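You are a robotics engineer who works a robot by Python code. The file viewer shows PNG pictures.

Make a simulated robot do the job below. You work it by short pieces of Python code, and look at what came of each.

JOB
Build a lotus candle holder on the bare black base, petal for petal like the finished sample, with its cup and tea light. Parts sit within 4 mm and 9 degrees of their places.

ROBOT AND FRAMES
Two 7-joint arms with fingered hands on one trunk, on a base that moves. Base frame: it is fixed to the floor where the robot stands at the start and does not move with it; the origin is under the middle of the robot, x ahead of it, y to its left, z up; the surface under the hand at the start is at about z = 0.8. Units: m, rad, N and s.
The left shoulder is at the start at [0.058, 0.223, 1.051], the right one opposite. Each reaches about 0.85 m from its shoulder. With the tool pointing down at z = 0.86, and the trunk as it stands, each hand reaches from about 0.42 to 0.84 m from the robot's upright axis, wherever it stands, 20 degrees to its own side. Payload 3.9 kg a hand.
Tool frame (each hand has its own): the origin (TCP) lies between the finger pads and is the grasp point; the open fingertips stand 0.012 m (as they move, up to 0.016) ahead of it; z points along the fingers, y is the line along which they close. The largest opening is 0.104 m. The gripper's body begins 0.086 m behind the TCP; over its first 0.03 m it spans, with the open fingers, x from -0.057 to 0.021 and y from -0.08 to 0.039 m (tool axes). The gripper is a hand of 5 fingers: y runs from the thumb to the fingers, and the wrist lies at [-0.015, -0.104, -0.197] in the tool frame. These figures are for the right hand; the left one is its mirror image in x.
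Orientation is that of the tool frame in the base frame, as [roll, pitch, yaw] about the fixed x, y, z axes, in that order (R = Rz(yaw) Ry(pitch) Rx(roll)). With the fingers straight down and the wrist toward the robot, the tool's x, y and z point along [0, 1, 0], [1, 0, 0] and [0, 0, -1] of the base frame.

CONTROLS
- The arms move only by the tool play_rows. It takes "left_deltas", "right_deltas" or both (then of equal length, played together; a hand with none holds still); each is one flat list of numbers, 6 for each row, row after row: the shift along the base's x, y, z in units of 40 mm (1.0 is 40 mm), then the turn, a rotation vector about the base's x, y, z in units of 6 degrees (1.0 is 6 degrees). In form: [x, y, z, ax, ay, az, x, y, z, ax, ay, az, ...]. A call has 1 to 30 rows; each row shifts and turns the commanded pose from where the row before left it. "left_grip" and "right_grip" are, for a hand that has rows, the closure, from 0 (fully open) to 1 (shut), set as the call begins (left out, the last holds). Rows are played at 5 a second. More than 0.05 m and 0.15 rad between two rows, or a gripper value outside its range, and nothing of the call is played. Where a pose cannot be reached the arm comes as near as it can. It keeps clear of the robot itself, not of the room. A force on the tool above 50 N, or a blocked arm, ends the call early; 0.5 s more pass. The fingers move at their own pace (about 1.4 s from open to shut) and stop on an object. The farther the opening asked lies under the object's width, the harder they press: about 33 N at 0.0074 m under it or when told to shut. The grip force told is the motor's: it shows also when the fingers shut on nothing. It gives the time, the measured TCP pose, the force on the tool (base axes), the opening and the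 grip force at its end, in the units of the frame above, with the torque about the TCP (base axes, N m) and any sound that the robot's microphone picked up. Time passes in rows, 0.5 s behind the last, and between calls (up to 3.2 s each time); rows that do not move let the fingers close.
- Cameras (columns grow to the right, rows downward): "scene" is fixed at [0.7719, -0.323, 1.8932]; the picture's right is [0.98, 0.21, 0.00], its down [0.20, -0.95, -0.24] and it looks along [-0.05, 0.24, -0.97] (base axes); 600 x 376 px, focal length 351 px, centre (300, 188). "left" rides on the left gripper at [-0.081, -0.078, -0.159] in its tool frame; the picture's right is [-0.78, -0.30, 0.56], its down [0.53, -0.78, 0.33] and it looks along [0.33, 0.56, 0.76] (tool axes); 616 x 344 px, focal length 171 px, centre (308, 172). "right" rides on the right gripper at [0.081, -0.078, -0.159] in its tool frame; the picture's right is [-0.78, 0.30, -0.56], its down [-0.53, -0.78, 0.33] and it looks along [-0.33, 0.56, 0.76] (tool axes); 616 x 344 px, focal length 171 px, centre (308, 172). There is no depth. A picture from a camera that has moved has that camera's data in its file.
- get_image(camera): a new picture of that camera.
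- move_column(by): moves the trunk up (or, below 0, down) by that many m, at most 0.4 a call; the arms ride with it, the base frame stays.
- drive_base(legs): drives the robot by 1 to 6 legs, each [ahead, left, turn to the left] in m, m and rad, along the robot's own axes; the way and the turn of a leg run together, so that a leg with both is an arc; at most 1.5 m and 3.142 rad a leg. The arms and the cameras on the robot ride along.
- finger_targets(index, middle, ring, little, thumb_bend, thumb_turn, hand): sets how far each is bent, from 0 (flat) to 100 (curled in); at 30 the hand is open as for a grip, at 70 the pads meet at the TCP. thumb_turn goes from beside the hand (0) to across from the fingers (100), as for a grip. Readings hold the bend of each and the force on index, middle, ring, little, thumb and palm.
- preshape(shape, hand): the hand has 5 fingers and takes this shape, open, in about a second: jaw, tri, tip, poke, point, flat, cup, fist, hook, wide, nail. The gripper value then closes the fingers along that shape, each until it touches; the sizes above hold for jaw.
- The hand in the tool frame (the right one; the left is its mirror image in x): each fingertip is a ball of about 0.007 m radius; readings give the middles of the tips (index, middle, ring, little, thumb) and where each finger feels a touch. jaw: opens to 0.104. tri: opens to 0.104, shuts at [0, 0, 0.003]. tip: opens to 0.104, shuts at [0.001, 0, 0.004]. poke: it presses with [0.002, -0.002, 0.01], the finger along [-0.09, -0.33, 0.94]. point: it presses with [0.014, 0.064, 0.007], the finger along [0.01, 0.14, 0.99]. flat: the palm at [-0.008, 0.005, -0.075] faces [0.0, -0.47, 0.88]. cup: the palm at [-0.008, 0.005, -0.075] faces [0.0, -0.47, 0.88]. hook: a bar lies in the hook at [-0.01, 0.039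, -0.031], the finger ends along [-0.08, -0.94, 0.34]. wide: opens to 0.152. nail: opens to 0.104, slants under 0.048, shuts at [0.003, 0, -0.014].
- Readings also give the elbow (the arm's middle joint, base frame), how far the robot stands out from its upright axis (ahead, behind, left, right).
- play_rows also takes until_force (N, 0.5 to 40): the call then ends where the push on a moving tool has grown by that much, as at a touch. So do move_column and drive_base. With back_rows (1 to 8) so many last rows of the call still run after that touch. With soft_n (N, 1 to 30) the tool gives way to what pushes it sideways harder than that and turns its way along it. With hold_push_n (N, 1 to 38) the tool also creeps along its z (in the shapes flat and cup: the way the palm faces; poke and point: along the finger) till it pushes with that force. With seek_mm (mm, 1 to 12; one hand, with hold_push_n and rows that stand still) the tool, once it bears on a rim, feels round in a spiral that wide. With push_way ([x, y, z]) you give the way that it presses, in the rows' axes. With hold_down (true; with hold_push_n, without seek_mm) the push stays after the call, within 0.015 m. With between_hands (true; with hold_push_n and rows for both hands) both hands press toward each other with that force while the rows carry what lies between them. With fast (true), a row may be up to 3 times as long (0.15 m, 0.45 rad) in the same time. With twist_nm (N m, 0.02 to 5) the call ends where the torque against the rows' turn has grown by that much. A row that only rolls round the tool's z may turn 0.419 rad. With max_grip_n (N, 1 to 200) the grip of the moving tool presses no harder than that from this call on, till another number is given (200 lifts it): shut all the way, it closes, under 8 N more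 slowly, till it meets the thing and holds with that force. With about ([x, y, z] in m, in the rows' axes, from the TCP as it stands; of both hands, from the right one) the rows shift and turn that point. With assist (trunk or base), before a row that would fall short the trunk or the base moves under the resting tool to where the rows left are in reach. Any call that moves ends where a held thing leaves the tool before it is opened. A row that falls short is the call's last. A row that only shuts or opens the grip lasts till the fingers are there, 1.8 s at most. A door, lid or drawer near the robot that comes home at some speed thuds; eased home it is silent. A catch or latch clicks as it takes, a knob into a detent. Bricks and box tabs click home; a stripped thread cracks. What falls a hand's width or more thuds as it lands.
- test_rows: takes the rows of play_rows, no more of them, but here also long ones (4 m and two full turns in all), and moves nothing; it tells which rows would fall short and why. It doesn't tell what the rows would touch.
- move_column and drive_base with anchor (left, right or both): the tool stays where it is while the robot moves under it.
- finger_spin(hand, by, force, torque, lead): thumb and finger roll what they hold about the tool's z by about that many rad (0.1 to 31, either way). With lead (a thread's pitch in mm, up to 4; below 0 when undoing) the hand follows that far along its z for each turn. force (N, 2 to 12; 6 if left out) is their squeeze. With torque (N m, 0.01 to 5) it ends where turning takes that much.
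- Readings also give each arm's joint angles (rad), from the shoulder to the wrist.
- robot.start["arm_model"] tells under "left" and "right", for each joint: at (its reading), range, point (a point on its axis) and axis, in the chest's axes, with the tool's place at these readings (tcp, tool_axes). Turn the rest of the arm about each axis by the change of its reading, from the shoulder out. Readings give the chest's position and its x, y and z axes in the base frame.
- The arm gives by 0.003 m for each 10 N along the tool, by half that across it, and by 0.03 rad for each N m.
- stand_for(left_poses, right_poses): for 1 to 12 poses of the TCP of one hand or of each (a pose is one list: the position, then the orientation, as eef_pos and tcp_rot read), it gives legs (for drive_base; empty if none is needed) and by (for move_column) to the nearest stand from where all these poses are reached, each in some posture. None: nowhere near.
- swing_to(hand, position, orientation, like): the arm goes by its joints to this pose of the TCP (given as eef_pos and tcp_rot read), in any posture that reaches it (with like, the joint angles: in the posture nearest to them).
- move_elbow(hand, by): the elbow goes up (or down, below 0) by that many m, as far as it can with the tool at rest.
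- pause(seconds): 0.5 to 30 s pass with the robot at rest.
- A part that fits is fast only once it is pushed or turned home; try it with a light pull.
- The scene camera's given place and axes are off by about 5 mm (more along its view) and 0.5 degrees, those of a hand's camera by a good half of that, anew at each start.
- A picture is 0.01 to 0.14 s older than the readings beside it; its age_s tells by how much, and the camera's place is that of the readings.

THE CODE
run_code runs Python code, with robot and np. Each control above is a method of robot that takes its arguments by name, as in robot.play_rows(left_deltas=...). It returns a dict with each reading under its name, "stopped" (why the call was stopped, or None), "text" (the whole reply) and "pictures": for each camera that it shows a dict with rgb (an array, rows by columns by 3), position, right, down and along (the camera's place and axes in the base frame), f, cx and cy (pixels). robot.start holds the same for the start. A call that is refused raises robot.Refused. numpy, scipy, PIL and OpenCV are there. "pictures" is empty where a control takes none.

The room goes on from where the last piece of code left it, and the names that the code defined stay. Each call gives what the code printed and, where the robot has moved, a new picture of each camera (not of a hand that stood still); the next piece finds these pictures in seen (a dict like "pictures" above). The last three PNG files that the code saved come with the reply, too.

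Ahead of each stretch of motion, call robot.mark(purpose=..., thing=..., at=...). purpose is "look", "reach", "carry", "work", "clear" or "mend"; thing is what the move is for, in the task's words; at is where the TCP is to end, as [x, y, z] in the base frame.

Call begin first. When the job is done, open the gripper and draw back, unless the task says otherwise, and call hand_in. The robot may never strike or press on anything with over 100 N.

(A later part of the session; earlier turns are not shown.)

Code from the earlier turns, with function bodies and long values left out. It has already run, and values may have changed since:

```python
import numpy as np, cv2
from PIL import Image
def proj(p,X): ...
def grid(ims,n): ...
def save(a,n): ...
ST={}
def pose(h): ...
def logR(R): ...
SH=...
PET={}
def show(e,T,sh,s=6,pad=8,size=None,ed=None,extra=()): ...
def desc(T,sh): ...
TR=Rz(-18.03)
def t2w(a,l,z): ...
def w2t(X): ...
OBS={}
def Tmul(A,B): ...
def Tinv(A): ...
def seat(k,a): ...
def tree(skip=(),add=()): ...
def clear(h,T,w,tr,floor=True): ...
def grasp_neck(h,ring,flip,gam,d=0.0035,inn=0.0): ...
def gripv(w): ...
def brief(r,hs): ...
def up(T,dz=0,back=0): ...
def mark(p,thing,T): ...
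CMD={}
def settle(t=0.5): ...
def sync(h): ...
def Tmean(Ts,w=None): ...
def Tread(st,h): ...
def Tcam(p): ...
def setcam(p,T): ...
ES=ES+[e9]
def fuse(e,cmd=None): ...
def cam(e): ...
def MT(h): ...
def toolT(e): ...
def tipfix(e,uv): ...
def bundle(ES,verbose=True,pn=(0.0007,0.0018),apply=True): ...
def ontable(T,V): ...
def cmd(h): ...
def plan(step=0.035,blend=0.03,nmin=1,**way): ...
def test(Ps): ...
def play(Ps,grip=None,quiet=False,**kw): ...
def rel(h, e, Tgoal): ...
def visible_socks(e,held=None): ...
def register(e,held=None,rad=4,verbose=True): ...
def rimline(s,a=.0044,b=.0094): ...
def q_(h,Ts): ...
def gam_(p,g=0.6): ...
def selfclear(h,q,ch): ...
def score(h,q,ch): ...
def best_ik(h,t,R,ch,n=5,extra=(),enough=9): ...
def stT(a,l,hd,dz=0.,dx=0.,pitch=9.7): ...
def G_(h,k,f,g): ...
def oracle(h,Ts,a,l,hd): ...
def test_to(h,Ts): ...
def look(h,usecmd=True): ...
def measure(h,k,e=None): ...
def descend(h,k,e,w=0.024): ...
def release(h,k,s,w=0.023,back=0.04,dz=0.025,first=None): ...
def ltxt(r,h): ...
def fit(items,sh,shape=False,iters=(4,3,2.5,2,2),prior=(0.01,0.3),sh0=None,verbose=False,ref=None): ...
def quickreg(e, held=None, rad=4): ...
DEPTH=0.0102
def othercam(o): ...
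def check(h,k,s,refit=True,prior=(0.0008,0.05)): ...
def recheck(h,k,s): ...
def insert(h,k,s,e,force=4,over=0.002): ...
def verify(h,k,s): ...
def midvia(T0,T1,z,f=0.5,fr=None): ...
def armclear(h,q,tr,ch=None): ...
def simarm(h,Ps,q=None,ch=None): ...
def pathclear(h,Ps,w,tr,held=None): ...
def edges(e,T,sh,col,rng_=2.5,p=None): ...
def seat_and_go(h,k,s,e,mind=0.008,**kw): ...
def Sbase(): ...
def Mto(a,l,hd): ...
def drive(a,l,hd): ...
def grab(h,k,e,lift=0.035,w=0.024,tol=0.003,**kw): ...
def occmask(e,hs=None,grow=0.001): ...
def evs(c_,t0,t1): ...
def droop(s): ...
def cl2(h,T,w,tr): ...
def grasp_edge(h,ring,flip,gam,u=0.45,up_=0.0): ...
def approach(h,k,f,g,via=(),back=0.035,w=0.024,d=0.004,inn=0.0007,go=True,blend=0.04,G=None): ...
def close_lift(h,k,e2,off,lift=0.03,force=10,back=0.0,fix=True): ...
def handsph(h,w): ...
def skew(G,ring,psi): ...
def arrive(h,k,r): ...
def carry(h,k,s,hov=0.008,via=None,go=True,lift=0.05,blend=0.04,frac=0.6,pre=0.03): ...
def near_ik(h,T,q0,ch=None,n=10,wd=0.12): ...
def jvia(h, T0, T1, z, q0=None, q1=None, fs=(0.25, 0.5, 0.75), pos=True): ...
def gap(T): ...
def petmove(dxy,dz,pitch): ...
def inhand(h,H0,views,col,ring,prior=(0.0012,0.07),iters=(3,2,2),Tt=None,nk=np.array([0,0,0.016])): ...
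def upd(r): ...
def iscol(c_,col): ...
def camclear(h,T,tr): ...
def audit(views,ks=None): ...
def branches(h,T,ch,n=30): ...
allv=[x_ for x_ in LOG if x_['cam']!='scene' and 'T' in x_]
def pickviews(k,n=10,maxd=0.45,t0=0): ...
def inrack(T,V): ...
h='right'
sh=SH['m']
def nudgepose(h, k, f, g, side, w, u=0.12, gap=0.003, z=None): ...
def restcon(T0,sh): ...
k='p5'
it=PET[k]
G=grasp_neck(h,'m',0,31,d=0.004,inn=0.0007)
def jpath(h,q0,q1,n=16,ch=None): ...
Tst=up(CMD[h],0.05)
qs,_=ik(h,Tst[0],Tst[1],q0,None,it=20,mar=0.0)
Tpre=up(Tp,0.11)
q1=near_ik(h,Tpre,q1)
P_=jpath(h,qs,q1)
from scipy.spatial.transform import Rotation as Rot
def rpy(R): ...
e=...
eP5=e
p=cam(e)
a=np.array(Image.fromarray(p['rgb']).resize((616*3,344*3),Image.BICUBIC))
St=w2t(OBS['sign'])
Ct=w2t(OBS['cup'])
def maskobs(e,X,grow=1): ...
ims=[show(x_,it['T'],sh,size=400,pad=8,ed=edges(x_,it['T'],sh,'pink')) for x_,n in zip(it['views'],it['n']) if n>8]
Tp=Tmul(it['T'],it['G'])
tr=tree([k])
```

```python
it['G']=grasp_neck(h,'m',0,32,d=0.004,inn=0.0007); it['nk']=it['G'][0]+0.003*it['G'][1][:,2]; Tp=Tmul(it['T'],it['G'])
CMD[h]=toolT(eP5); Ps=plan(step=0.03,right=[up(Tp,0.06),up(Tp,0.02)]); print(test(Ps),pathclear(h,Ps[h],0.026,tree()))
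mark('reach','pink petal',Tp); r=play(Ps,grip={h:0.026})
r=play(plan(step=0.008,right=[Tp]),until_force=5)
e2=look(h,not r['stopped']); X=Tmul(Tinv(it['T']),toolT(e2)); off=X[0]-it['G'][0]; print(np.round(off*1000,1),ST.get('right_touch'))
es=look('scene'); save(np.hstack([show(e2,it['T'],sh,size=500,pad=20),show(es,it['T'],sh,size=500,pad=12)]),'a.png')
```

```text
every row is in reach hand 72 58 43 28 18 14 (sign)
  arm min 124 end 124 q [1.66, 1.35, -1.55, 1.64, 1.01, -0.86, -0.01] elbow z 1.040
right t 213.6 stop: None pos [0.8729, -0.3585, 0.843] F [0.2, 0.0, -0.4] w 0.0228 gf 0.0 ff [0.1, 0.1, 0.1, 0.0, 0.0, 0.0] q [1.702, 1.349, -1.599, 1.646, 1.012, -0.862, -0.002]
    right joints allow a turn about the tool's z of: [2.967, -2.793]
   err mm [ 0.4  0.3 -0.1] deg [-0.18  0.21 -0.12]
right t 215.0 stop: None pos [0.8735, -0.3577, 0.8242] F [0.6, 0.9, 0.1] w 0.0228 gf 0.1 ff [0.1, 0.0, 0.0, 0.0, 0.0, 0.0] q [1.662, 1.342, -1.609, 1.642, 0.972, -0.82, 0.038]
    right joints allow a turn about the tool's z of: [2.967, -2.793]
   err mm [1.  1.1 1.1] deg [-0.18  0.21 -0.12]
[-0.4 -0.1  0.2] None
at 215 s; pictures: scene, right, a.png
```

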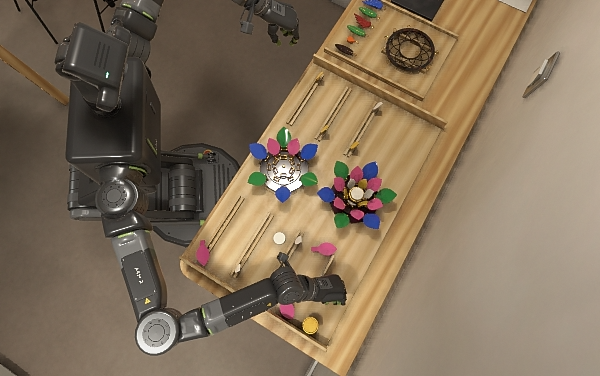

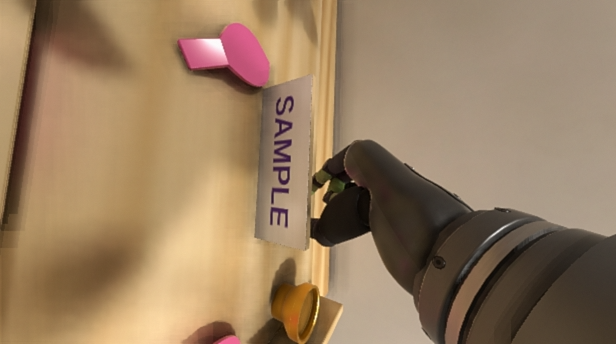

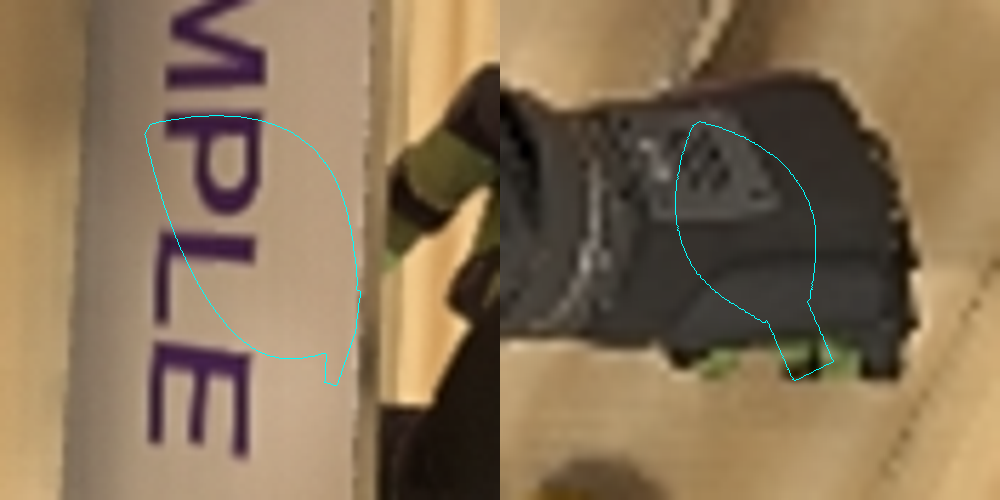

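```python
def close_lift2(h,k,e2,way,force=10):
    it=PET[k]; Tc=toolT(e2); CMD[h]=Tc; sh=SH[it['ring']]
    r=play({h:[Tc]},grip={h:0.0},max_grip_n=force,quiet=True); print(' closed w',r[h+'_width'],'gf',r[h+'_grasp_force'],r[h+'_finger forces'],r[h+'_force'],r.get(h+'_touch'))
    if r[h+'_width']<0.004: print('NOTHING HELD'); return
    H0=Tmul(Tinv(Tc),it['T']); W=way(Tc); mark('carry',it['col']+' petal',W[-1])
    r=play(plan(step=0.016,blend=0.01,**{h:W}),quiet=True); print(' lifted',r['stopped'],'w',r[h+'_width'],'gf',r[h+'_grasp_force'],r[h+'_finger forces'],r.get(h+'_touch'))
    e3=look(h); e3['occ']=occmask(e3,grow=-0.001); it['H']=inhand(h,H0,[e3],it['col'],it['ring'],nk=it['nk']); it['hv']=[e3]
    T=Tmul(toolT(e3),it['H']); save(show(e3,T,sh,size=500,pad=10,ed=edges(e3,T,sh,it['col'])),'a.png'); return e3
eP5b=e2; it['con']=None
e3=close_lift2(h,k,e2,lambda T:[(T[0]+TR@[0.006,0,0.012],T[1]),(T[0]+TR@[0.008,0,0.075],T[1])])
```

```text
closed w 0.0085 gf 10.4 [9.5, 0.1, 0.0, 0.0, 9.5, 0.0] [0.2, 0.2, -1.0] [[0.001, 0.008, 0.0032], None, None, None, [0.0007, -0.0063, 0.0027]]
 lifted None w 0.0085 gf 10.1 [9.4, 0.0, 0.1, 0.0, 9.4, 0.1] [[0.0007, 0.0068, 0.0041], None, None, None, [0.0, -0.0076, 0.0021]]
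 in hand: neck [ 1.1 -0.1  3.2] rot change (petal axes) [-0.9  2.7 -0.6] [50] rms 0.65 sd deg [0.9 0.7 0.8] touch in petal [-1.4  0.3 16.4]
at 218 s; pictures: scene, right, a.png
```

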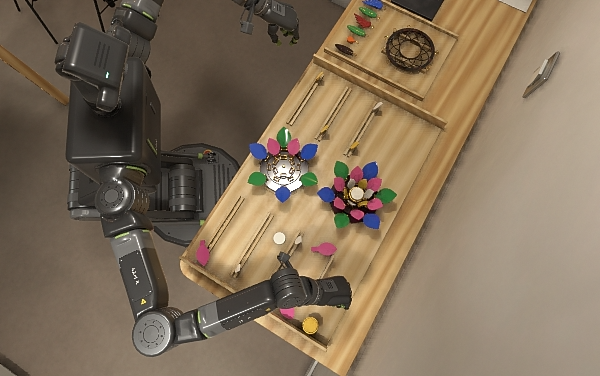

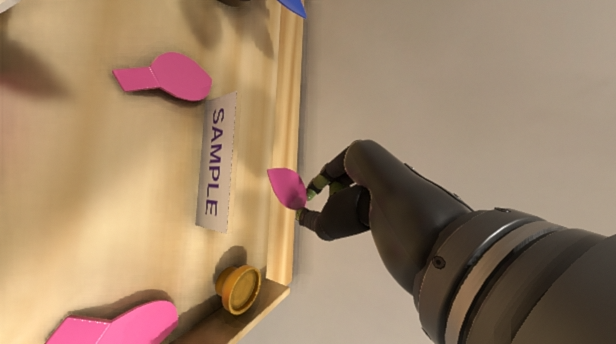

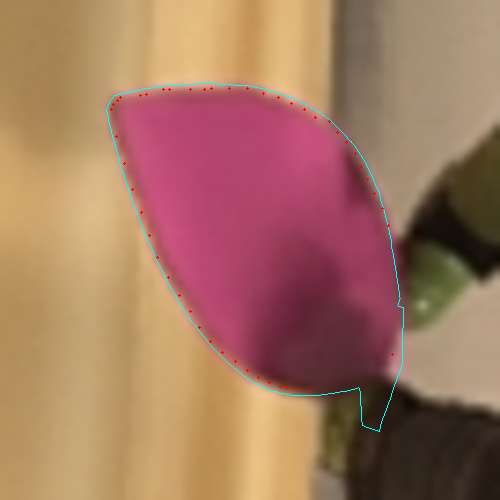

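```python
eP5c=e3; s=('m',-150); H=it['H']; T0=CMD[h]; Tpl=Tmul(seat(*s),Tinv(H)); Th=up(Tpl,DEPTH+0.008)
print('turn',np.degrees(np.linalg.norm(logR(Th[1]@T0[1].T))))
via=[midvia(T0,Th,0.96,0.25,0.25),midvia(T0,Th,0.96,0.7,0.8)]
carry(h,k,s,via=via,go=False)
```

```text
turn 89.36244138063847
19 every row is in reach
hand 60 57 63 75 87 85 75 73 76 87 79 70 63 59 59 46 29 16 10 (p3)
  petal 31 47 63 72 82 88 73 67 69 81 77 64 55 52 52 38 24 11 9
  arm min 82 end 82 q [1.6, 0.73, -1.41, 1.55, 2.28, -1.43, -0.48] elbow z 1.014 | seated  -1 base    3 base
at 218 s; pictures: scene
```

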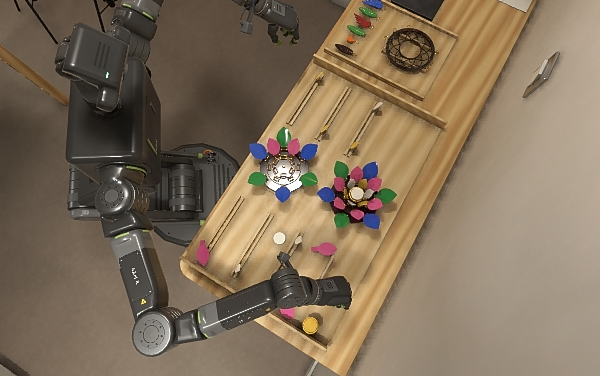

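```python
e=carry(h,k,s,via=via)
```

```text
19 every row is in reach
hand 60 57 63 75 87 85 75 73 76 87 79 70 63 59 59 46 29 16 10 (p3)
  petal 31 47 63 72 82 88 73 67 69 81 77 64 55 52 52 38 24 11 9
  arm min 82 end 82 q [1.6, 0.73, -1.41, 1.55, 2.28, -1.43, -0.48] elbow z 1.014 | seated  -1 base    3 base  
right t 223.2 stop: None pos [0.5999, -0.0116, 0.8756] F [0.7, -0.2, -0.5] w 0.0084 gf 10.2 ff [9.1, 0.0, 0.0, 0.0, 9.3, 0.0] q [1.606, 0.731, -1.424, 1.564, 2.283, -1.41, -0.48]
    right joints allow a turn about the tool's z of: [3.491, -1.047]
   err mm [-0.6  0.4 -0.1] deg [-0.06 -0.18 -0.16]
rms 0.62 base [ 0.6418 -0.0035] -18.00 [0.066  0.0456 0.0285] [0.8391 0.849  0.859 ] sd [0.0002 0.0002 0.0004]
 mounts [-0.082  -0.0766 -0.159 ] [ 0.0821 -0.0788 -0.1591]
 tool corr mm [(0.7, 0.7, -0.2), (0.4, -0.5, -0.3), (-0.4, -0.1, -0.5), (0.5, 0.1, 0.2), (0.3, -0.0, 0.1), (0.9, 1.1, 0.2)]
 socks 3 [0.2 0.  0. ]
 in hand: neck [ 0.4 -0.2  3.1] rot change (petal axes) [1.5 0.1 1.2] [45, 0, 20] rms 0.66 sd deg [0.9 0.7 0.8] touch in petal [-0.2 -0.2 16.4]
 stem end in socket frame [-1.   0.2  7.9] [1.5 0.1 1.1]
at 223 s; pictures: scene, right, a.png
```

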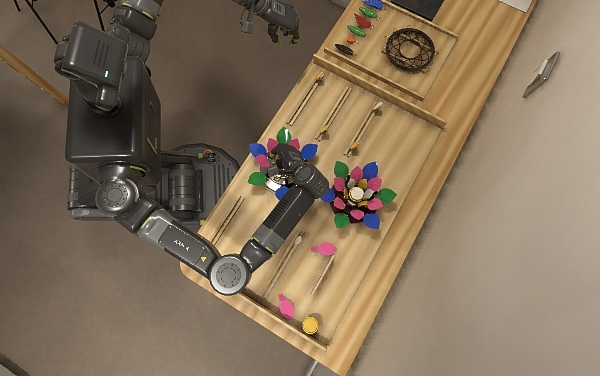

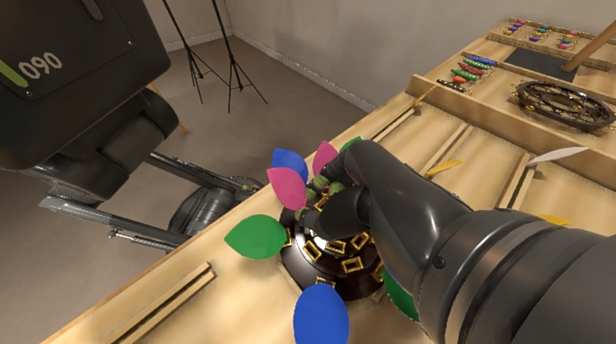

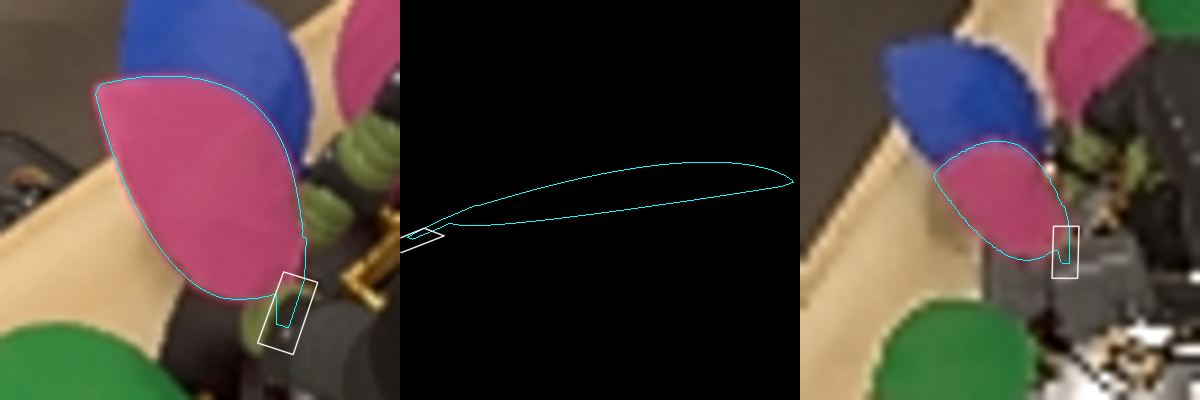

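```python
e=seat_and_go(h,k,s,e)
```

```text
stopped in row 12  of 12 [0.2, -0.9, 2.3] w 0.0075 gf 10.0 [9.0, 0.1, 0.0, 0.0, 10.1, 0.1] []
 in hand: neck [ 1.1 -0.9  3. ] rot change (petal axes) [-0.3  0.8 -1.8] [44, 0, 19] rms 0.69 sd deg [1.1 0.8 0.9] touch in petal [-1.  -0.1 16.1]
 stem end in socket frame [-0.6  0.1 -9.7] [-0.1  0.9 -1.8]
 tips over rim [[-0.2, -10.9, 6.3], [-1.2, 12.8, 6.8]]
right t 229.8 stop: None pos [0.622, -0.0069, 0.9156] F [-0.4, -1.0, 0.3] w 0.0196 gf 0.1 ff [0.1, 0.0, 0.1, 0.0, 0.0, 0.0] q [1.644, 0.696, -1.358, 1.466, 2.313, -1.492, -0.463]
    right joints allow a turn about the tool's z of: [3.316, -0.873]
 placed p5 ('m', -150) [ 2.   0.6 -5.7] [-3.1 -2.7  0.1] [55, 0, 26]
at 230 s; pictures: scene, right, a.png, b.png
```

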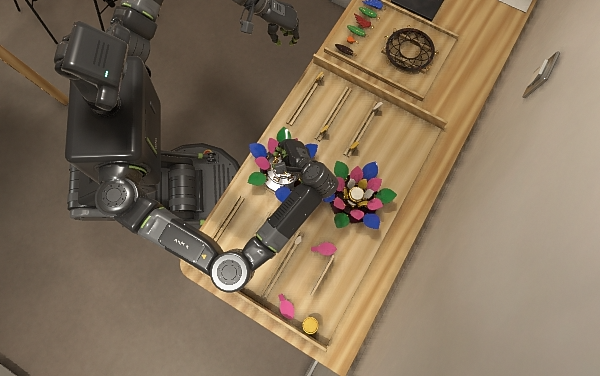

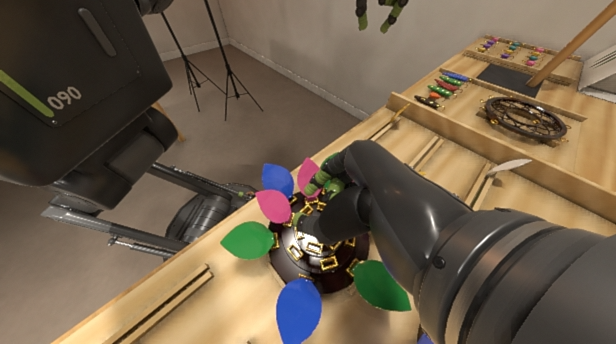

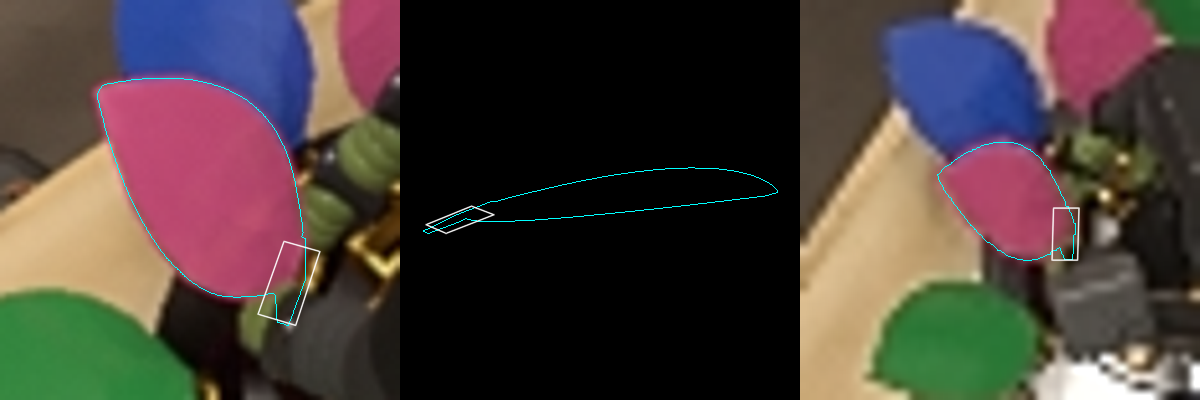

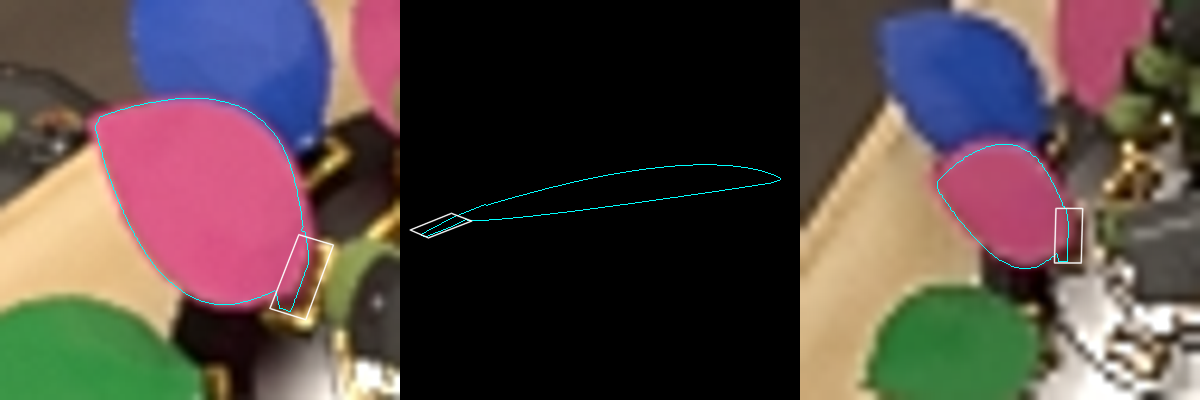

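```python
PET['p5']['T']=droop(('m',-150)); eV5=e
k='p4'; it=PET[k]; tr=tree([k]); q0=np.array(ST['right_joint angles'])
for g in (36,39,42,45):
    G=grasp_neck(h,'m',1,g,d=0.004,inn=0.0007); Tp=Tmul(it['T'],G); Tpl=Tmul(seat('m',30),G)
    qp=near_ik(h,Tp,np.array([1.7,0.7,-1.7,0.5,2.4,-1.8,-1.5])); ql=near_ik(h,Tpl,np.array([1.8,1.0,-1.8,2.2,0.8,-0.7,-0.1]))
    print(g,cl2(h,Tp,0.024,tr),camclear(h,Tp,tr),'tilt %.0f'%np.degrees(np.arccos(-Tp[1][2,2])),'| place',cl2(h,Tpl,0.021,tr),None if qp is None else np.round(qp,2),None if ql is None else np.round(ql,2))
    print('    vertical',[round(clear(h,up(Tp,z),0.022,tr)[0]*1000) for z in(0.01,0.02,0.03,0.05,0.07)],[ (lambda q:None if q is None else np.round(q[[3,4,5]],2).tolist())(near_ik(h,up(Tp,z),qp,n=2)) if qp is not None else None for z in (0.03,0.06,0.1)])
```

```text
36  29 sign    7 sign   (129, 'sign') tilt 28 | place   1 base    2 base   None [ 1.88  0.95 -1.82  2.15  1.06 -0.65 -0.2 ]
    vertical [10, 13, 16, 21, 33] [None, None, None]
39  29 sign    7 sign   (130, 'sign') tilt 25 | place   1 base    1 base   [ 1.67  0.55 -1.78  0.26  2.38 -1.95 -1.54] [ 1.83  0.96 -1.79  2.18  0.95 -0.66 -0.15]
    vertical [11, 14, 16, 22, 36] [[0.32, 2.53, -1.95], [0.36, 2.8, -1.95], None]
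42  29 sign    7 sign   (130, 'sign') tilt 22 | place   1 base    1 base   [ 1.66  0.67 -1.61  0.48  2.25 -1.86 -1.46] [ 1.81  0.97 -1.79  2.21  0.83 -0.67 -0.1 ]
    vertical [13, 15, 17, 24, 38] [[0.51, 2.29, -1.88], [0.52, 2.19, -1.95], [0.49, 2.51, -1.95]]
45  30 sign    9 sign   (130, 'sign') tilt 19 | place   1 base    0 base   [ 1.67  0.74 -1.61  0.62  2.26 -1.78 -1.44] [ 1.74  0.98 -1.73  2.24  0.73 -0.69 -0.08]
    vertical [14, 15, 17, 25, 40] [[0.64, 2.14, -1.85], [0.64, 2.23, -1.87], [0.61, 2.2, -1.94]]
at 230 s; pictures: none, as the robot has not moved
```

```python
def who(h,T,w,tr,n=4):
    Sn=handsph(h,w); X=T[0]+Sn[:,:3]@T[1].T; d,j=tr[0].query(X); d=d-Sn[:,3]
    for i in np.argsort(d)[:n]:
        Q=w2t(tr[0].data[j[i]]); print('  %.1f mm sphere'%(d[i]*1000),np.round(Sn[i]*1000).astype(int),tr[1][j[i]],'r %.4f ang %.0f z %.4f'%(np.hypot(*Q[:2]),np.degrees(np.arctan2(Q[1],Q[0])),Q[2]))
who(h,Tmul(seat('m',30),grasp_neck(h,'m',1,45,d=0.004,inn=0.0)),0.013,tr,6)
G=grasp_neck(h,'m',1,42,d=0.0035,inn=0.0007); Tp=Tmul(it['T'],G); it['G']=G; it['nk']=G[0]+0.003*G[1][:,2]
T0=CMD[h]; Tpre=up(Tp,0.04); q1=near_ik(h,Tpre,np.array([1.66,0.67,-1.61,0.48,2.25,-1.86,-1.46]))
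print('turn',np.degrees(np.linalg.norm(logR(Tpre[1]@T0[1].T))))
via=[up(T0,0.04),midvia(T0,Tpre,0.975,0.45,0.4),midvia(T0,Tpre,0.95,0.95,0.9)]
Ps=plan(blend=0.04,right=via+[up(Tp,0.07),Tpre]); print(len(Ps[h]),test(Ps)); print(pathclear(h,Ps[h],0.024,tree()))
print(np.round([np.r_[q,er*1000] for q,er in simarm(h,Ps[h])],2))
```

```text
-1.0 mm sphere [ 0 12  6  6] base r 0.0495 ang 43 z 0.8488
  -0.8 mm sphere [  0 -12   6   6] base r 0.0490 ang 19 z 0.8488
  -0.8 mm sphere [  1 -17 -10   9] base r 0.0331 ang 5 z 0.8589
  -0.2 mm sphere [ 0 14  3  8] base r 0.0471 ang 44 z 0.8488
  0.0 mm sphere [  0 -14   3   8] base r 0.0466 ang 18 z 0.8488
  0.3 mm sphere [  2  21 -13   8] base r 0.0342 ang 65 z 0.8589
turn 12.463782443083694
14 every row is in reach
hand 45 64 81 86 83 88 80 74 72 69 51 35 22 19 (sample)
  arm min 102 end 111 q [1.7, 0.68, -1.5, 0.51, 2.17, -1.92, -1.39] elbow z 1.043
[[ 1.66  0.69 -1.35  1.45  2.32 -1.51 -0.46  0.13]
 [ 1.7   0.69 -1.34  1.43  2.34 -1.54 -0.43  0.  ]
 [ 1.72  0.71 -1.33  1.38  2.35 -1.61 -0.48  0.01]
 [ 1.73  0.74 -1.32  1.32  2.34 -1.68 -0.54  0.01]
 [ 1.75  0.75 -1.32  1.24  2.33 -1.75 -0.61  0.01]
 [ 1.76  0.76 -1.32  1.15  2.3  -1.81 -0.7   0.01]
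 [ 1.77  0.77 -1.32  1.05  2.27 -1.87 -0.79  0.02]
 [ 1.78  0.76 -1.33  0.93  2.23 -1.93 -0.91  0.03]
 [ 1.79  0.74 -1.34  0.78  2.18 -1.99 -1.03  0.06]
 [ 1.84  0.7  -1.48  0.61  2.21 -2.01 -1.2   0.13]
 [ 1.8   0.68 -1.49  0.53  2.18 -2.   -1.3   0.06]
 [ 1.75  0.68 -1.5   0.51  2.17 -1.96 -1.36  0.05]
 [ 1.72  0.68 -1.5   0.51  2.17 -1.93 -1.38  0.02]
 [ 1.7   0.68 -1.5   0.51  2.17 -1.92 -1.39  0.04]]
at 230 s; pictures: scene
```

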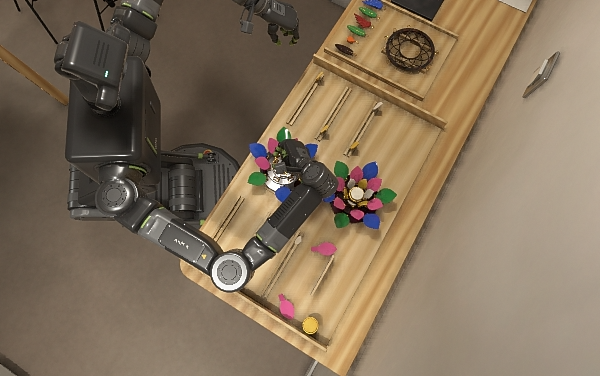

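```python
via=[up(T0,0.03),midvia(T0,Tpre,0.945,0.45,0.45),midvia(T0,Tpre,0.92,0.92,1.0)]
Ps=plan(blend=0.04,right=via+[up(Tp,0.06),Tpre]); tx=test(Ps); print(len(Ps[h]),tx); print(pathclear(h,Ps[h],0.024,tree())); print(np.round([q[5] for q,er in simarm(h,Ps[h])],2))
if 'every row' in tx:
    mark('reach','pink petal',Tp); r=play(Ps,grip={h:0.024}); e=measure(h,k); es=look('scene'); audit([eV5,es,e],['p3','p5','p1'])
```

```text
13 every row is in reach
hand 45 62 74 64 58 60 53 47 43 44 32 22 19 (sample)
  arm min 102 end 105 q [1.67, 0.68, -1.39, 0.51, 2.08, -1.95, -1.38] elbow z 1.037
[-1.51 -1.54 -1.6  -1.66 -1.72 -1.77 -1.82 -1.87 -1.92 -1.96 -1.97 -1.96 -1.95]
right t 232.8 stop: None pos [0.7974, -0.2288, 0.8632] F [-0.6, 0.2, 0.8] w 0.021 gf 0.1 ff [0.0, 0.0, 0.0, 0.1, 0.0, 0.0] q [1.672, 0.702, -1.361, 0.559, 2.077, -1.946, -1.346]
    right joints allow a turn about the tool's z of: [3.491, 0.0]
   err mm [-0.4 -0.8 -0.4] deg [ 0.16  0.32 -0.07]
rms 0.64 base [ 0.6418 -0.0036] -18.03 [0.066  0.0456 0.0285] [0.8392 0.8491 0.8591] sd [0.0002 0.0002 0.0004]
 mounts [-0.082  -0.0766 -0.1591] [ 0.082  -0.0789 -0.1592]
 tool corr mm [(-0.5, -0.0, -0.5), (0.4, 0.2, 0.2), (0.2, 0.1, 0.1), (0.7, 1.1, 0.3), (0.7, -0.6, -0.5), (0.4, 0.3, 0.1)]
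 socks 3 [0.1 0.2 1.1]
 was bend [ 0.8001 -0.2275  0.8217] dir 12.9 beta 64.4 roll -0.5 zmin 0.8099 stem 0.8115 tip 0.8100
 now bend [ 0.8001 -0.2278  0.8219] dir 12.9 beta 64.4 roll -0.5 zmin 0.8100 stem 0.8117 tip 0.8101 [60, 21, 59, 32, 67, 38, 37, 34, 0, 49, 52, 65, 53, 63, 80, 0] [0.2 0.2 0.3]
  p1 ('m', 90) stem end [  3.6   2.6 -12.1] tilt [ 3.  -1.2 -2.4] [0, 33, 53]
  p3 ('m', 150) stem end [  5.   -1.9 -12.6] tilt [-1.9 -3.4 -1.3] [38, 25, 41]
  p5 ('m', -150) stem end [-1.6  2.  -8. ] tilt [1.6 2.7 3.1] [53, 29, 37]
at 233 s; pictures: scene, right, a.png
```

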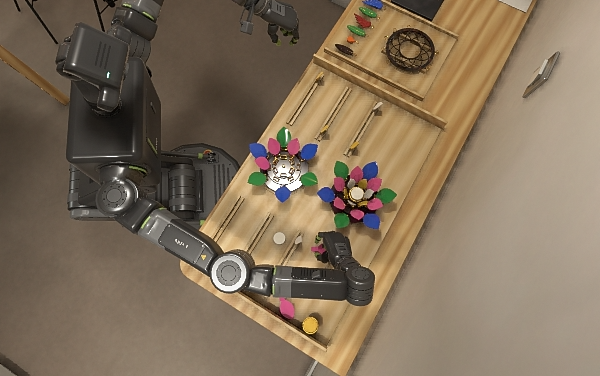

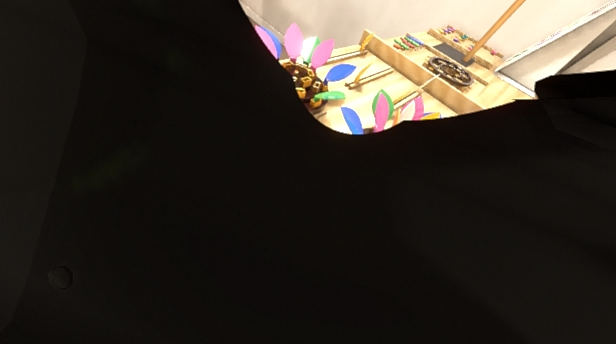

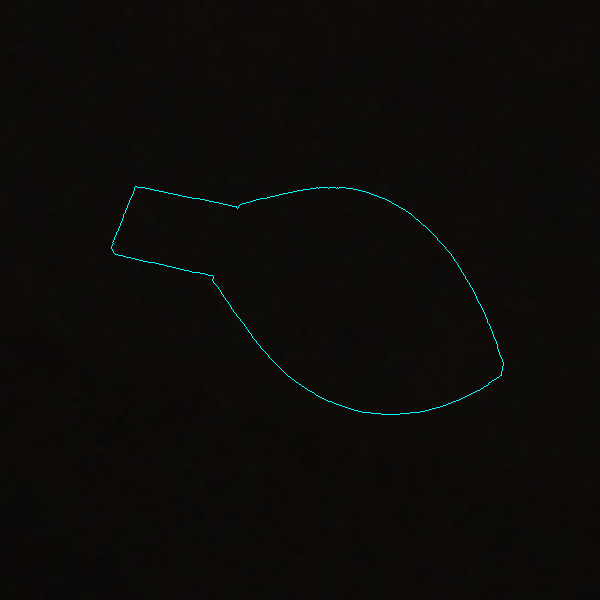

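```python
ES[:]=[x_ for x_ in ES if x_ is not e]; bundle(ES,verbose=False); it['views']=it['views'][:-1]; allv[:]=[x_ for x_ in allv if x_ is not e]
Tp=Tmul(it['T'],it['G'])
r=play(plan(step=0.012,right=[up(Tp,0.015),Tp]),until_force=5)
e2=look(h,not r['stopped']); X=Tmul(Tinv(it['T']),toolT(e2)); off=X[0]-it['G'][0]; print(np.round(off*1000,1),ST.get('right_touch'))
es=look('scene'); save(np.hstack([show(e2,it['T'],sh,size=500,pad=20),show(es,it['T'],sh,size=500,pad=12)]),'a.png')
```

```text
right t 234.9 stop: None pos [0.7973, -0.2283, 0.8235] F [-0.6, -0.2, 0.5] w 0.021 gf 0.0 ff [0.0, 0.0, 0.0, 0.1, 0.0, 0.0] q [1.6, 0.679, -1.372, 0.517, 2.07, -1.895, -1.414]
    right joints allow a turn about the tool's z of: [3.665, 0.0]
   err mm [-0.5 -0.  -0.3] deg [ 0.05  0.11 -0.11]
[-0.3 -0.9 -0.3] None
at 235 s; pictures: scene, right, a.png
```

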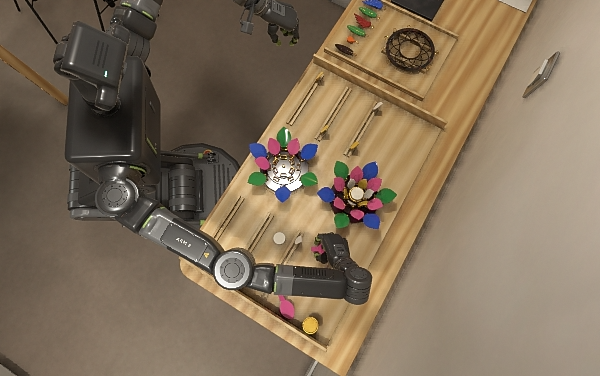

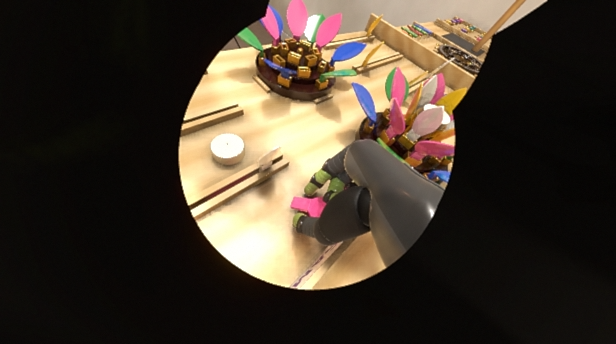

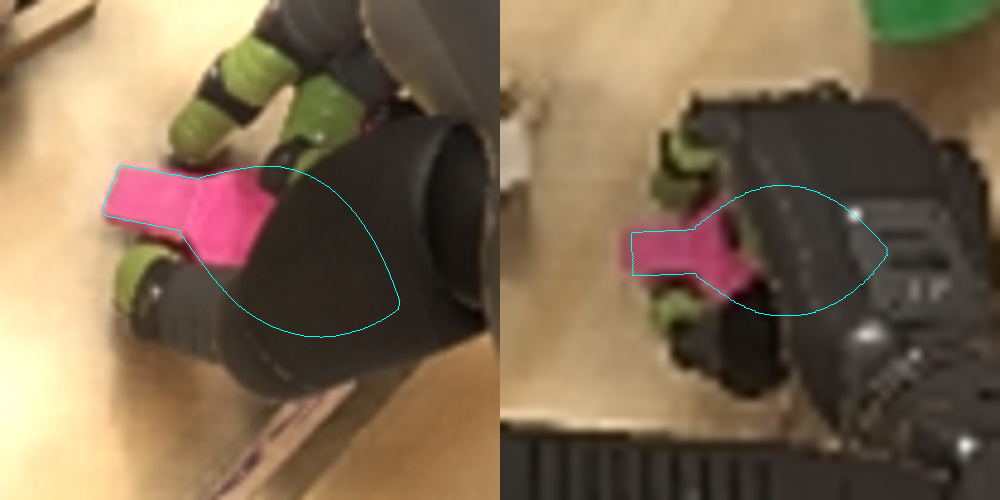

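```python
it['con']=None; eP4=e2
e3=close_lift2(h,k,e2,lambda T:[(T[0]+TR@[-0.004,0,0.03],T[1])])
```

```text
closed w 0.0064 gf 10.4 [9.6, 0.0, 0.0, 0.0, 9.7, 0.0] [0.6, -0.7, 0.6] [[0.0, 0.0085, 0.0042], None, None, None, [-0.0002, -0.0057, 0.0031]]
 lifted None w 0.0078 gf 10.3 [9.6, 0.1, 0.0, 0.0, 9.5, 0.1] [[0.0008, 0.0076, 0.004], None, None, None, [0.0011, -0.0075, 0.0027]]
 in hand: neck [-0.   0.3  2. ] rot change (petal axes) [ 1.4  0.7 -0.6] [13] rms 0.43 sd deg [2.2 2.2 1.5] touch in petal [-0.5 -0.3 15.6]
at 238 s; pictures: scene, right, a.png
```

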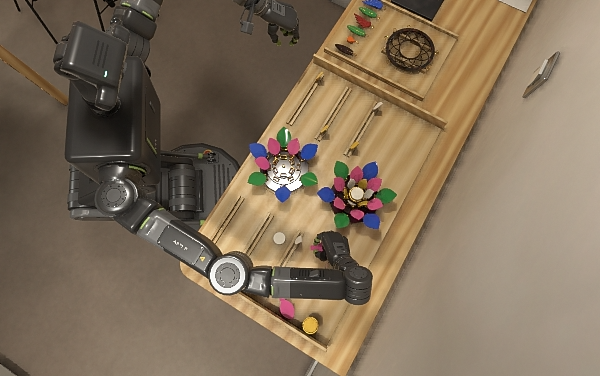

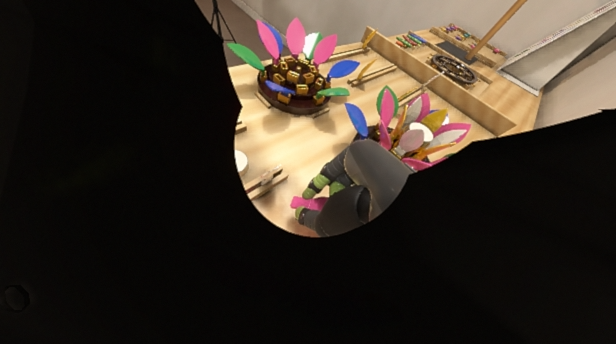

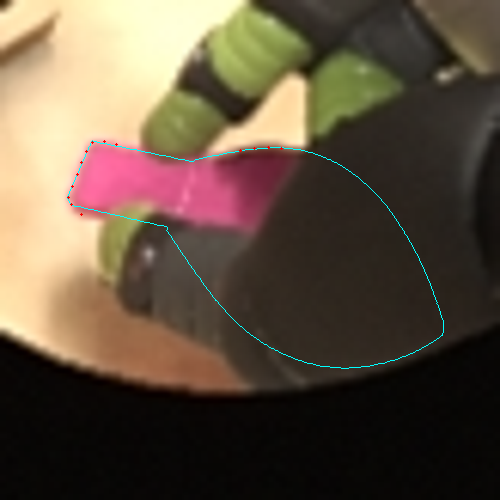

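```python
eP4b=e3
for x_ in (eP4,eP4b): print(quickreg(x_),np.round(x_.get('d',np.zeros(6))*1000,1))
es=look('scene'); audit([eP4,eP4b,eV5,es],['p1','p3','p5'])
save(grid([show(x_,droop(PET[k2]['placed']),sh,size=400,pad=8,extra=[rimline(PET[k2]['placed'])]) for x_ in (eP4,eP4b) for k2 in('p1','p3','p5')],3),'a.png')
s=('m',30); H=it['H']; T0=CMD[h]; Tpl=Tmul(seat(*s),Tinv(H)); Th=up(Tpl,DEPTH+0.008)
print('turn',np.degrees(np.linalg.norm(logR(Th[1]@T0[1].T))))
T1=(T0[0]+TR@[-0.01,0,0.055],T0[1])
via=[midvia(T0,Th,0.915,0.06,0.06),midvia(T0,Th,0.955,0.4,0.4),midvia(T0,Th,0.95,0.85,0.9)]
carry(h,k,s,via=via,go=False)
```

```text
3 [ 0.1  0.   0.  -0.1  0.2  0.3]
3 [ 0.5 -0.   0.  -0.1  0.4  0.6]
  p1 ('m', 90) stem end [  1.1   1.6 -10.7] tilt [ 1.8  1.6 -1. ] [52, 53, 0, 34]
  p3 ('m', 150) stem end [  4.1  -1.6 -11.5] tilt [-1.9 -2.8 -1.8] [32, 45, 38, 23]
  p5 ('m', -150) stem end [-2.   1.9 -9.4] tilt [ 0.7  4.9 -1.6] [37, 55, 54, 33]
turn 65.13922107034419
15 every row is in reach
hand 16 32 43 53 72 75 70 67 68 69 68 58 30 16 11 (sample)
  petal 9 25 35 48 56 61 70 66 64 63 63 52 26 11 9
  arm min 92 end 92 q [1.52, 0.97, -1.39, 2.22, 0.94, -0.86, -0.32] elbow z 1.013 | seated  -1 base    0 base
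at 238 s; pictures: scene, a.png
```

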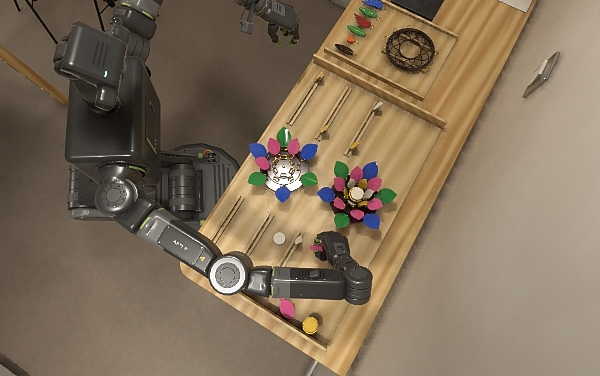

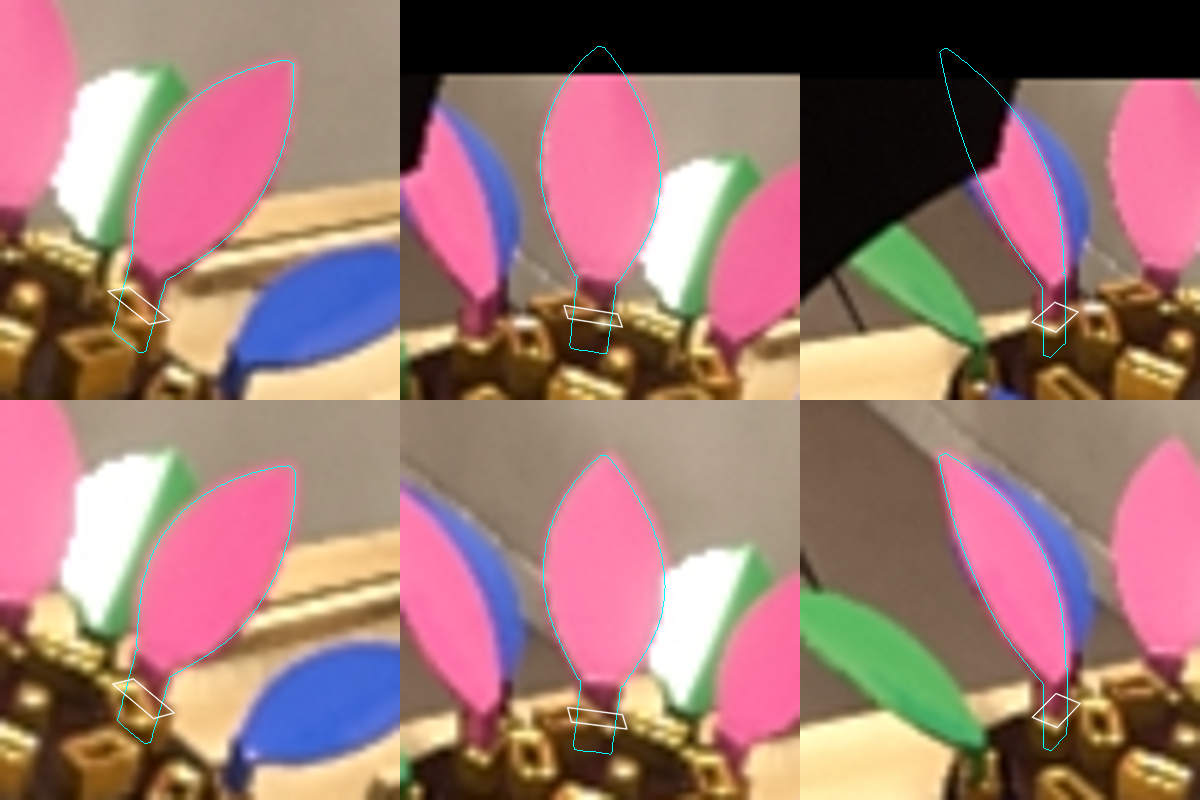

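```python
e=carry(h,k,s,via=via)
```

```text
15 every row is in reach
hand 16 32 43 53 72 75 70 67 68 69 68 58 30 16 11 (sample)
  petal 9 25 35 48 56 61 70 66 64 63 63 52 26 11 9
  arm min 92 end 92 q [1.52, 0.97, -1.39, 2.22, 0.94, -0.86, -0.32] elbow z 1.013 | seated  -1 base    0 base  
right t 241.0 stop: None pos [0.6838, 0.0053, 0.8751] F [-0.4, -0.3, 0.3] w 0.0078 gf 9.9 ff [9.5, 0.0, 0.0, 0.1, 9.5, 0.1] q [1.571, 0.974, -1.428, 2.224, 0.948, -0.85, -0.3]
    right joints allow a turn about the tool's z of: [2.967, -4.014]
   err mm [-0.6  0.  -0.7] deg [-0.03  0.13 -0.  ]
rms 0.66 base [ 0.6417 -0.0036] -18.02 [0.066  0.0456 0.0285] [0.8391 0.8491 0.859 ] sd [0.0002 0.0002 0.0003]
 mounts [-0.082  -0.0766 -0.159 ] [ 0.0818 -0.0788 -0.1591]
 tool corr mm [(-0.5, 0.0, -0.6), (0.4, 0.2, 0.2), (0.2, 0.0, 0.1), (0.7, 1.1, 0.3), (0.7, -0.6, -0.5), (0.9, 0.9, -0.2)]
 socks 5 [1.5 0.1 0.6 0.3 0.2]
 in hand: neck [-0.8 -0.   1.5] rot change (petal axes) [-2.9  0.   0.7] [10, 24, 21] rms 0.69 sd deg [0.8 0.7 0.7] touch in petal [ 0.  -0.1 14.6]
 stem end in socket frame [ 0.8 -0.5  7.8] [-2.9  0.1  0.7]
at 241 s; pictures: scene, right, a.png
```

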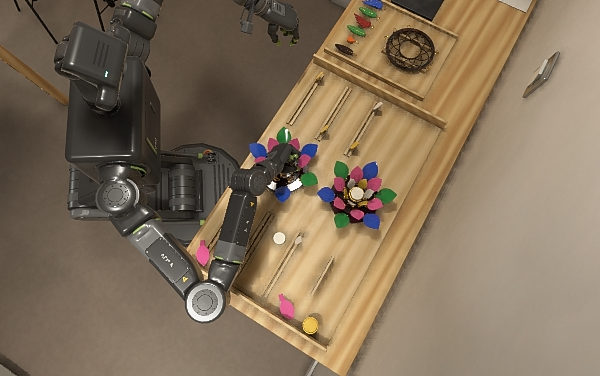

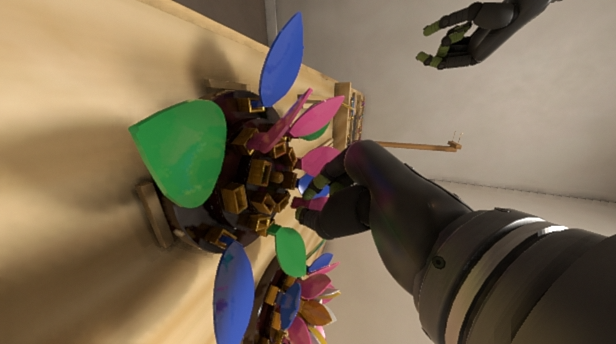

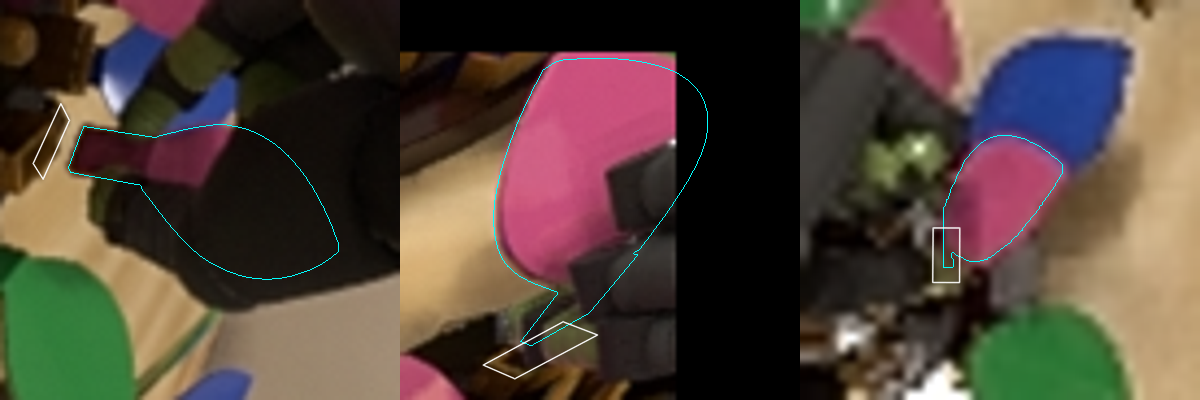

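```python
eH4=e; e=seat_and_go(h,k,s,e,mind=0.007)
```

```text
None of 12 [-1.1, -1.7, 2.0] w 0.0078 gf 10.5 [10.4, 0.1, 0.0, 0.1, 11.2, 0.1] []
 in hand: neck [-1.1  0.2  1. ] rot change (petal axes) [-1.3  3.8 -1.6] [5, 33, 19] rms 0.61 sd deg [0.8 0.8 0.8] touch in petal [-0.5 -0.  14.6]
 stem end in socket frame [-1.9  0.2 -9.8] [-1.4  3.5 -1.3]
 tips over rim [[-1.2, 10.8, 4.1], [-1.0, -11.4, 4.7]]
right t 246.9 stop: None pos [0.6563, 0.0008, 0.911] F [0.7, -0.3, -0.1] w 0.0211 gf 0.1 ff [0.0, 0.0, 0.0, 0.1, 0.0, 0.1] q [1.6, 1.018, -1.354, 2.335, 0.983, -0.904, -0.225]
    right joints allow a turn about the tool's z of: [0.873, -4.189]
 placed p4 ('m', 30) [ -2.    0.1 -10.3] [-0.1  3.7 -1. ] [37, 44, 26]
at 247 s; pictures: scene, right, a.png, b.png
```

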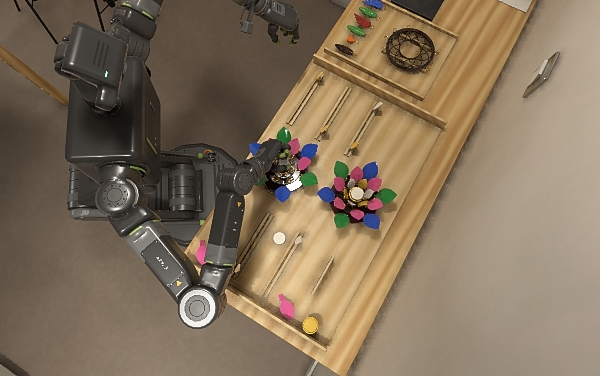

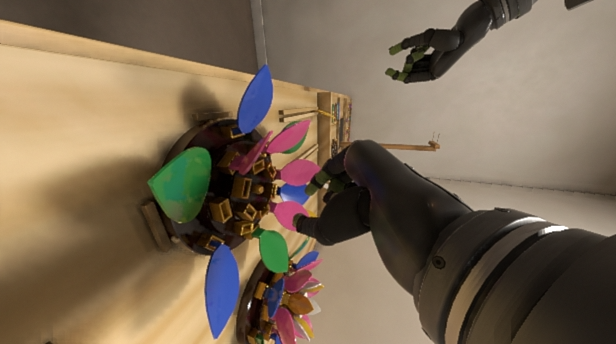

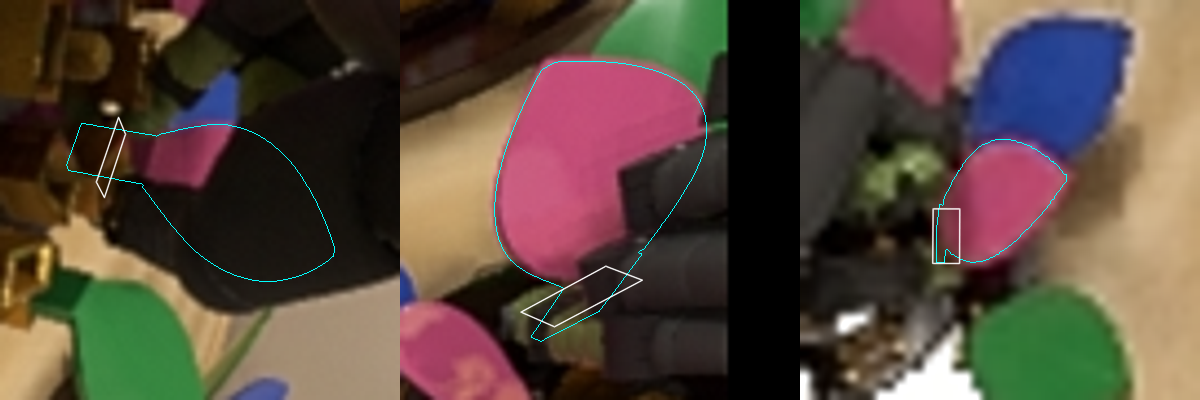

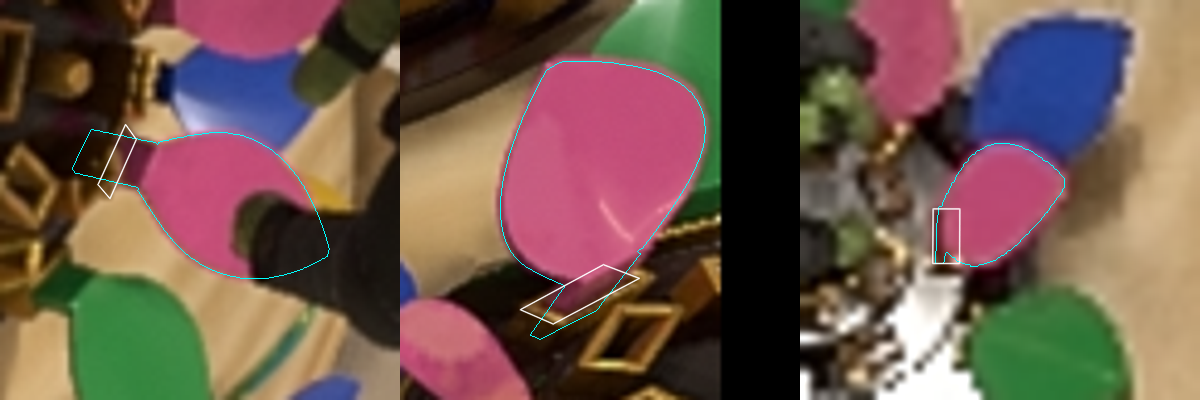

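```python
eV4=e
def crop(e,X,half,size=600):
    p=cam(e); c_=proj(p,X); box=np.array([int(c_[0])-half,int(c_[1])-half,int(c_[0])+half,int(c_[1])+half]); k_=size/(2*half)
    return np.array(Image.fromarray(p['rgb']).crop(tuple(box)).resize((size,size),Image.BICUBIC)),box,k_
def circ(c_,r_,z,n=48): an=np.linspace(0,2*np.pi,n+1); return np.stack([c_[0]+r_*np.cos(an),c_[1]+r_*np.sin(an),np.full(n+1,z)],1)
def over(e,X,half,lines,size=600,cols=((0,255,255),(255,0,0),(0,255,0),(255,255,255),(0,0,255),(255,0,255))):
    a,box,k_=crop(e,X,half,size)
    for i,pl in enumerate(lines): cv2.polylines(a,[np.round((proj(cam(e),pl)-box[:2])*k_*16).astype(np.int32)],False,cols[i%len(cols)],1,cv2.LINE_AA,4)
    return a
C0=t2w(0.303,-0.362,0.825); es=look('scene')
ims=[]
for x_,hf in((eP5,32),(eP5b,40),(eP5c,32),(es,16)):
    a,box,k_=crop(x_,C0,hf); print(box,k_); ims.append(a)
save(grid(ims,2),'a.png')
```

```text
[187 242 251 306] 9.375
[250 268 330 348] 7.5
[199 255 263 319] 9.375
[294 308 326 340] 18.75
at 247 s; pictures: a.png
```

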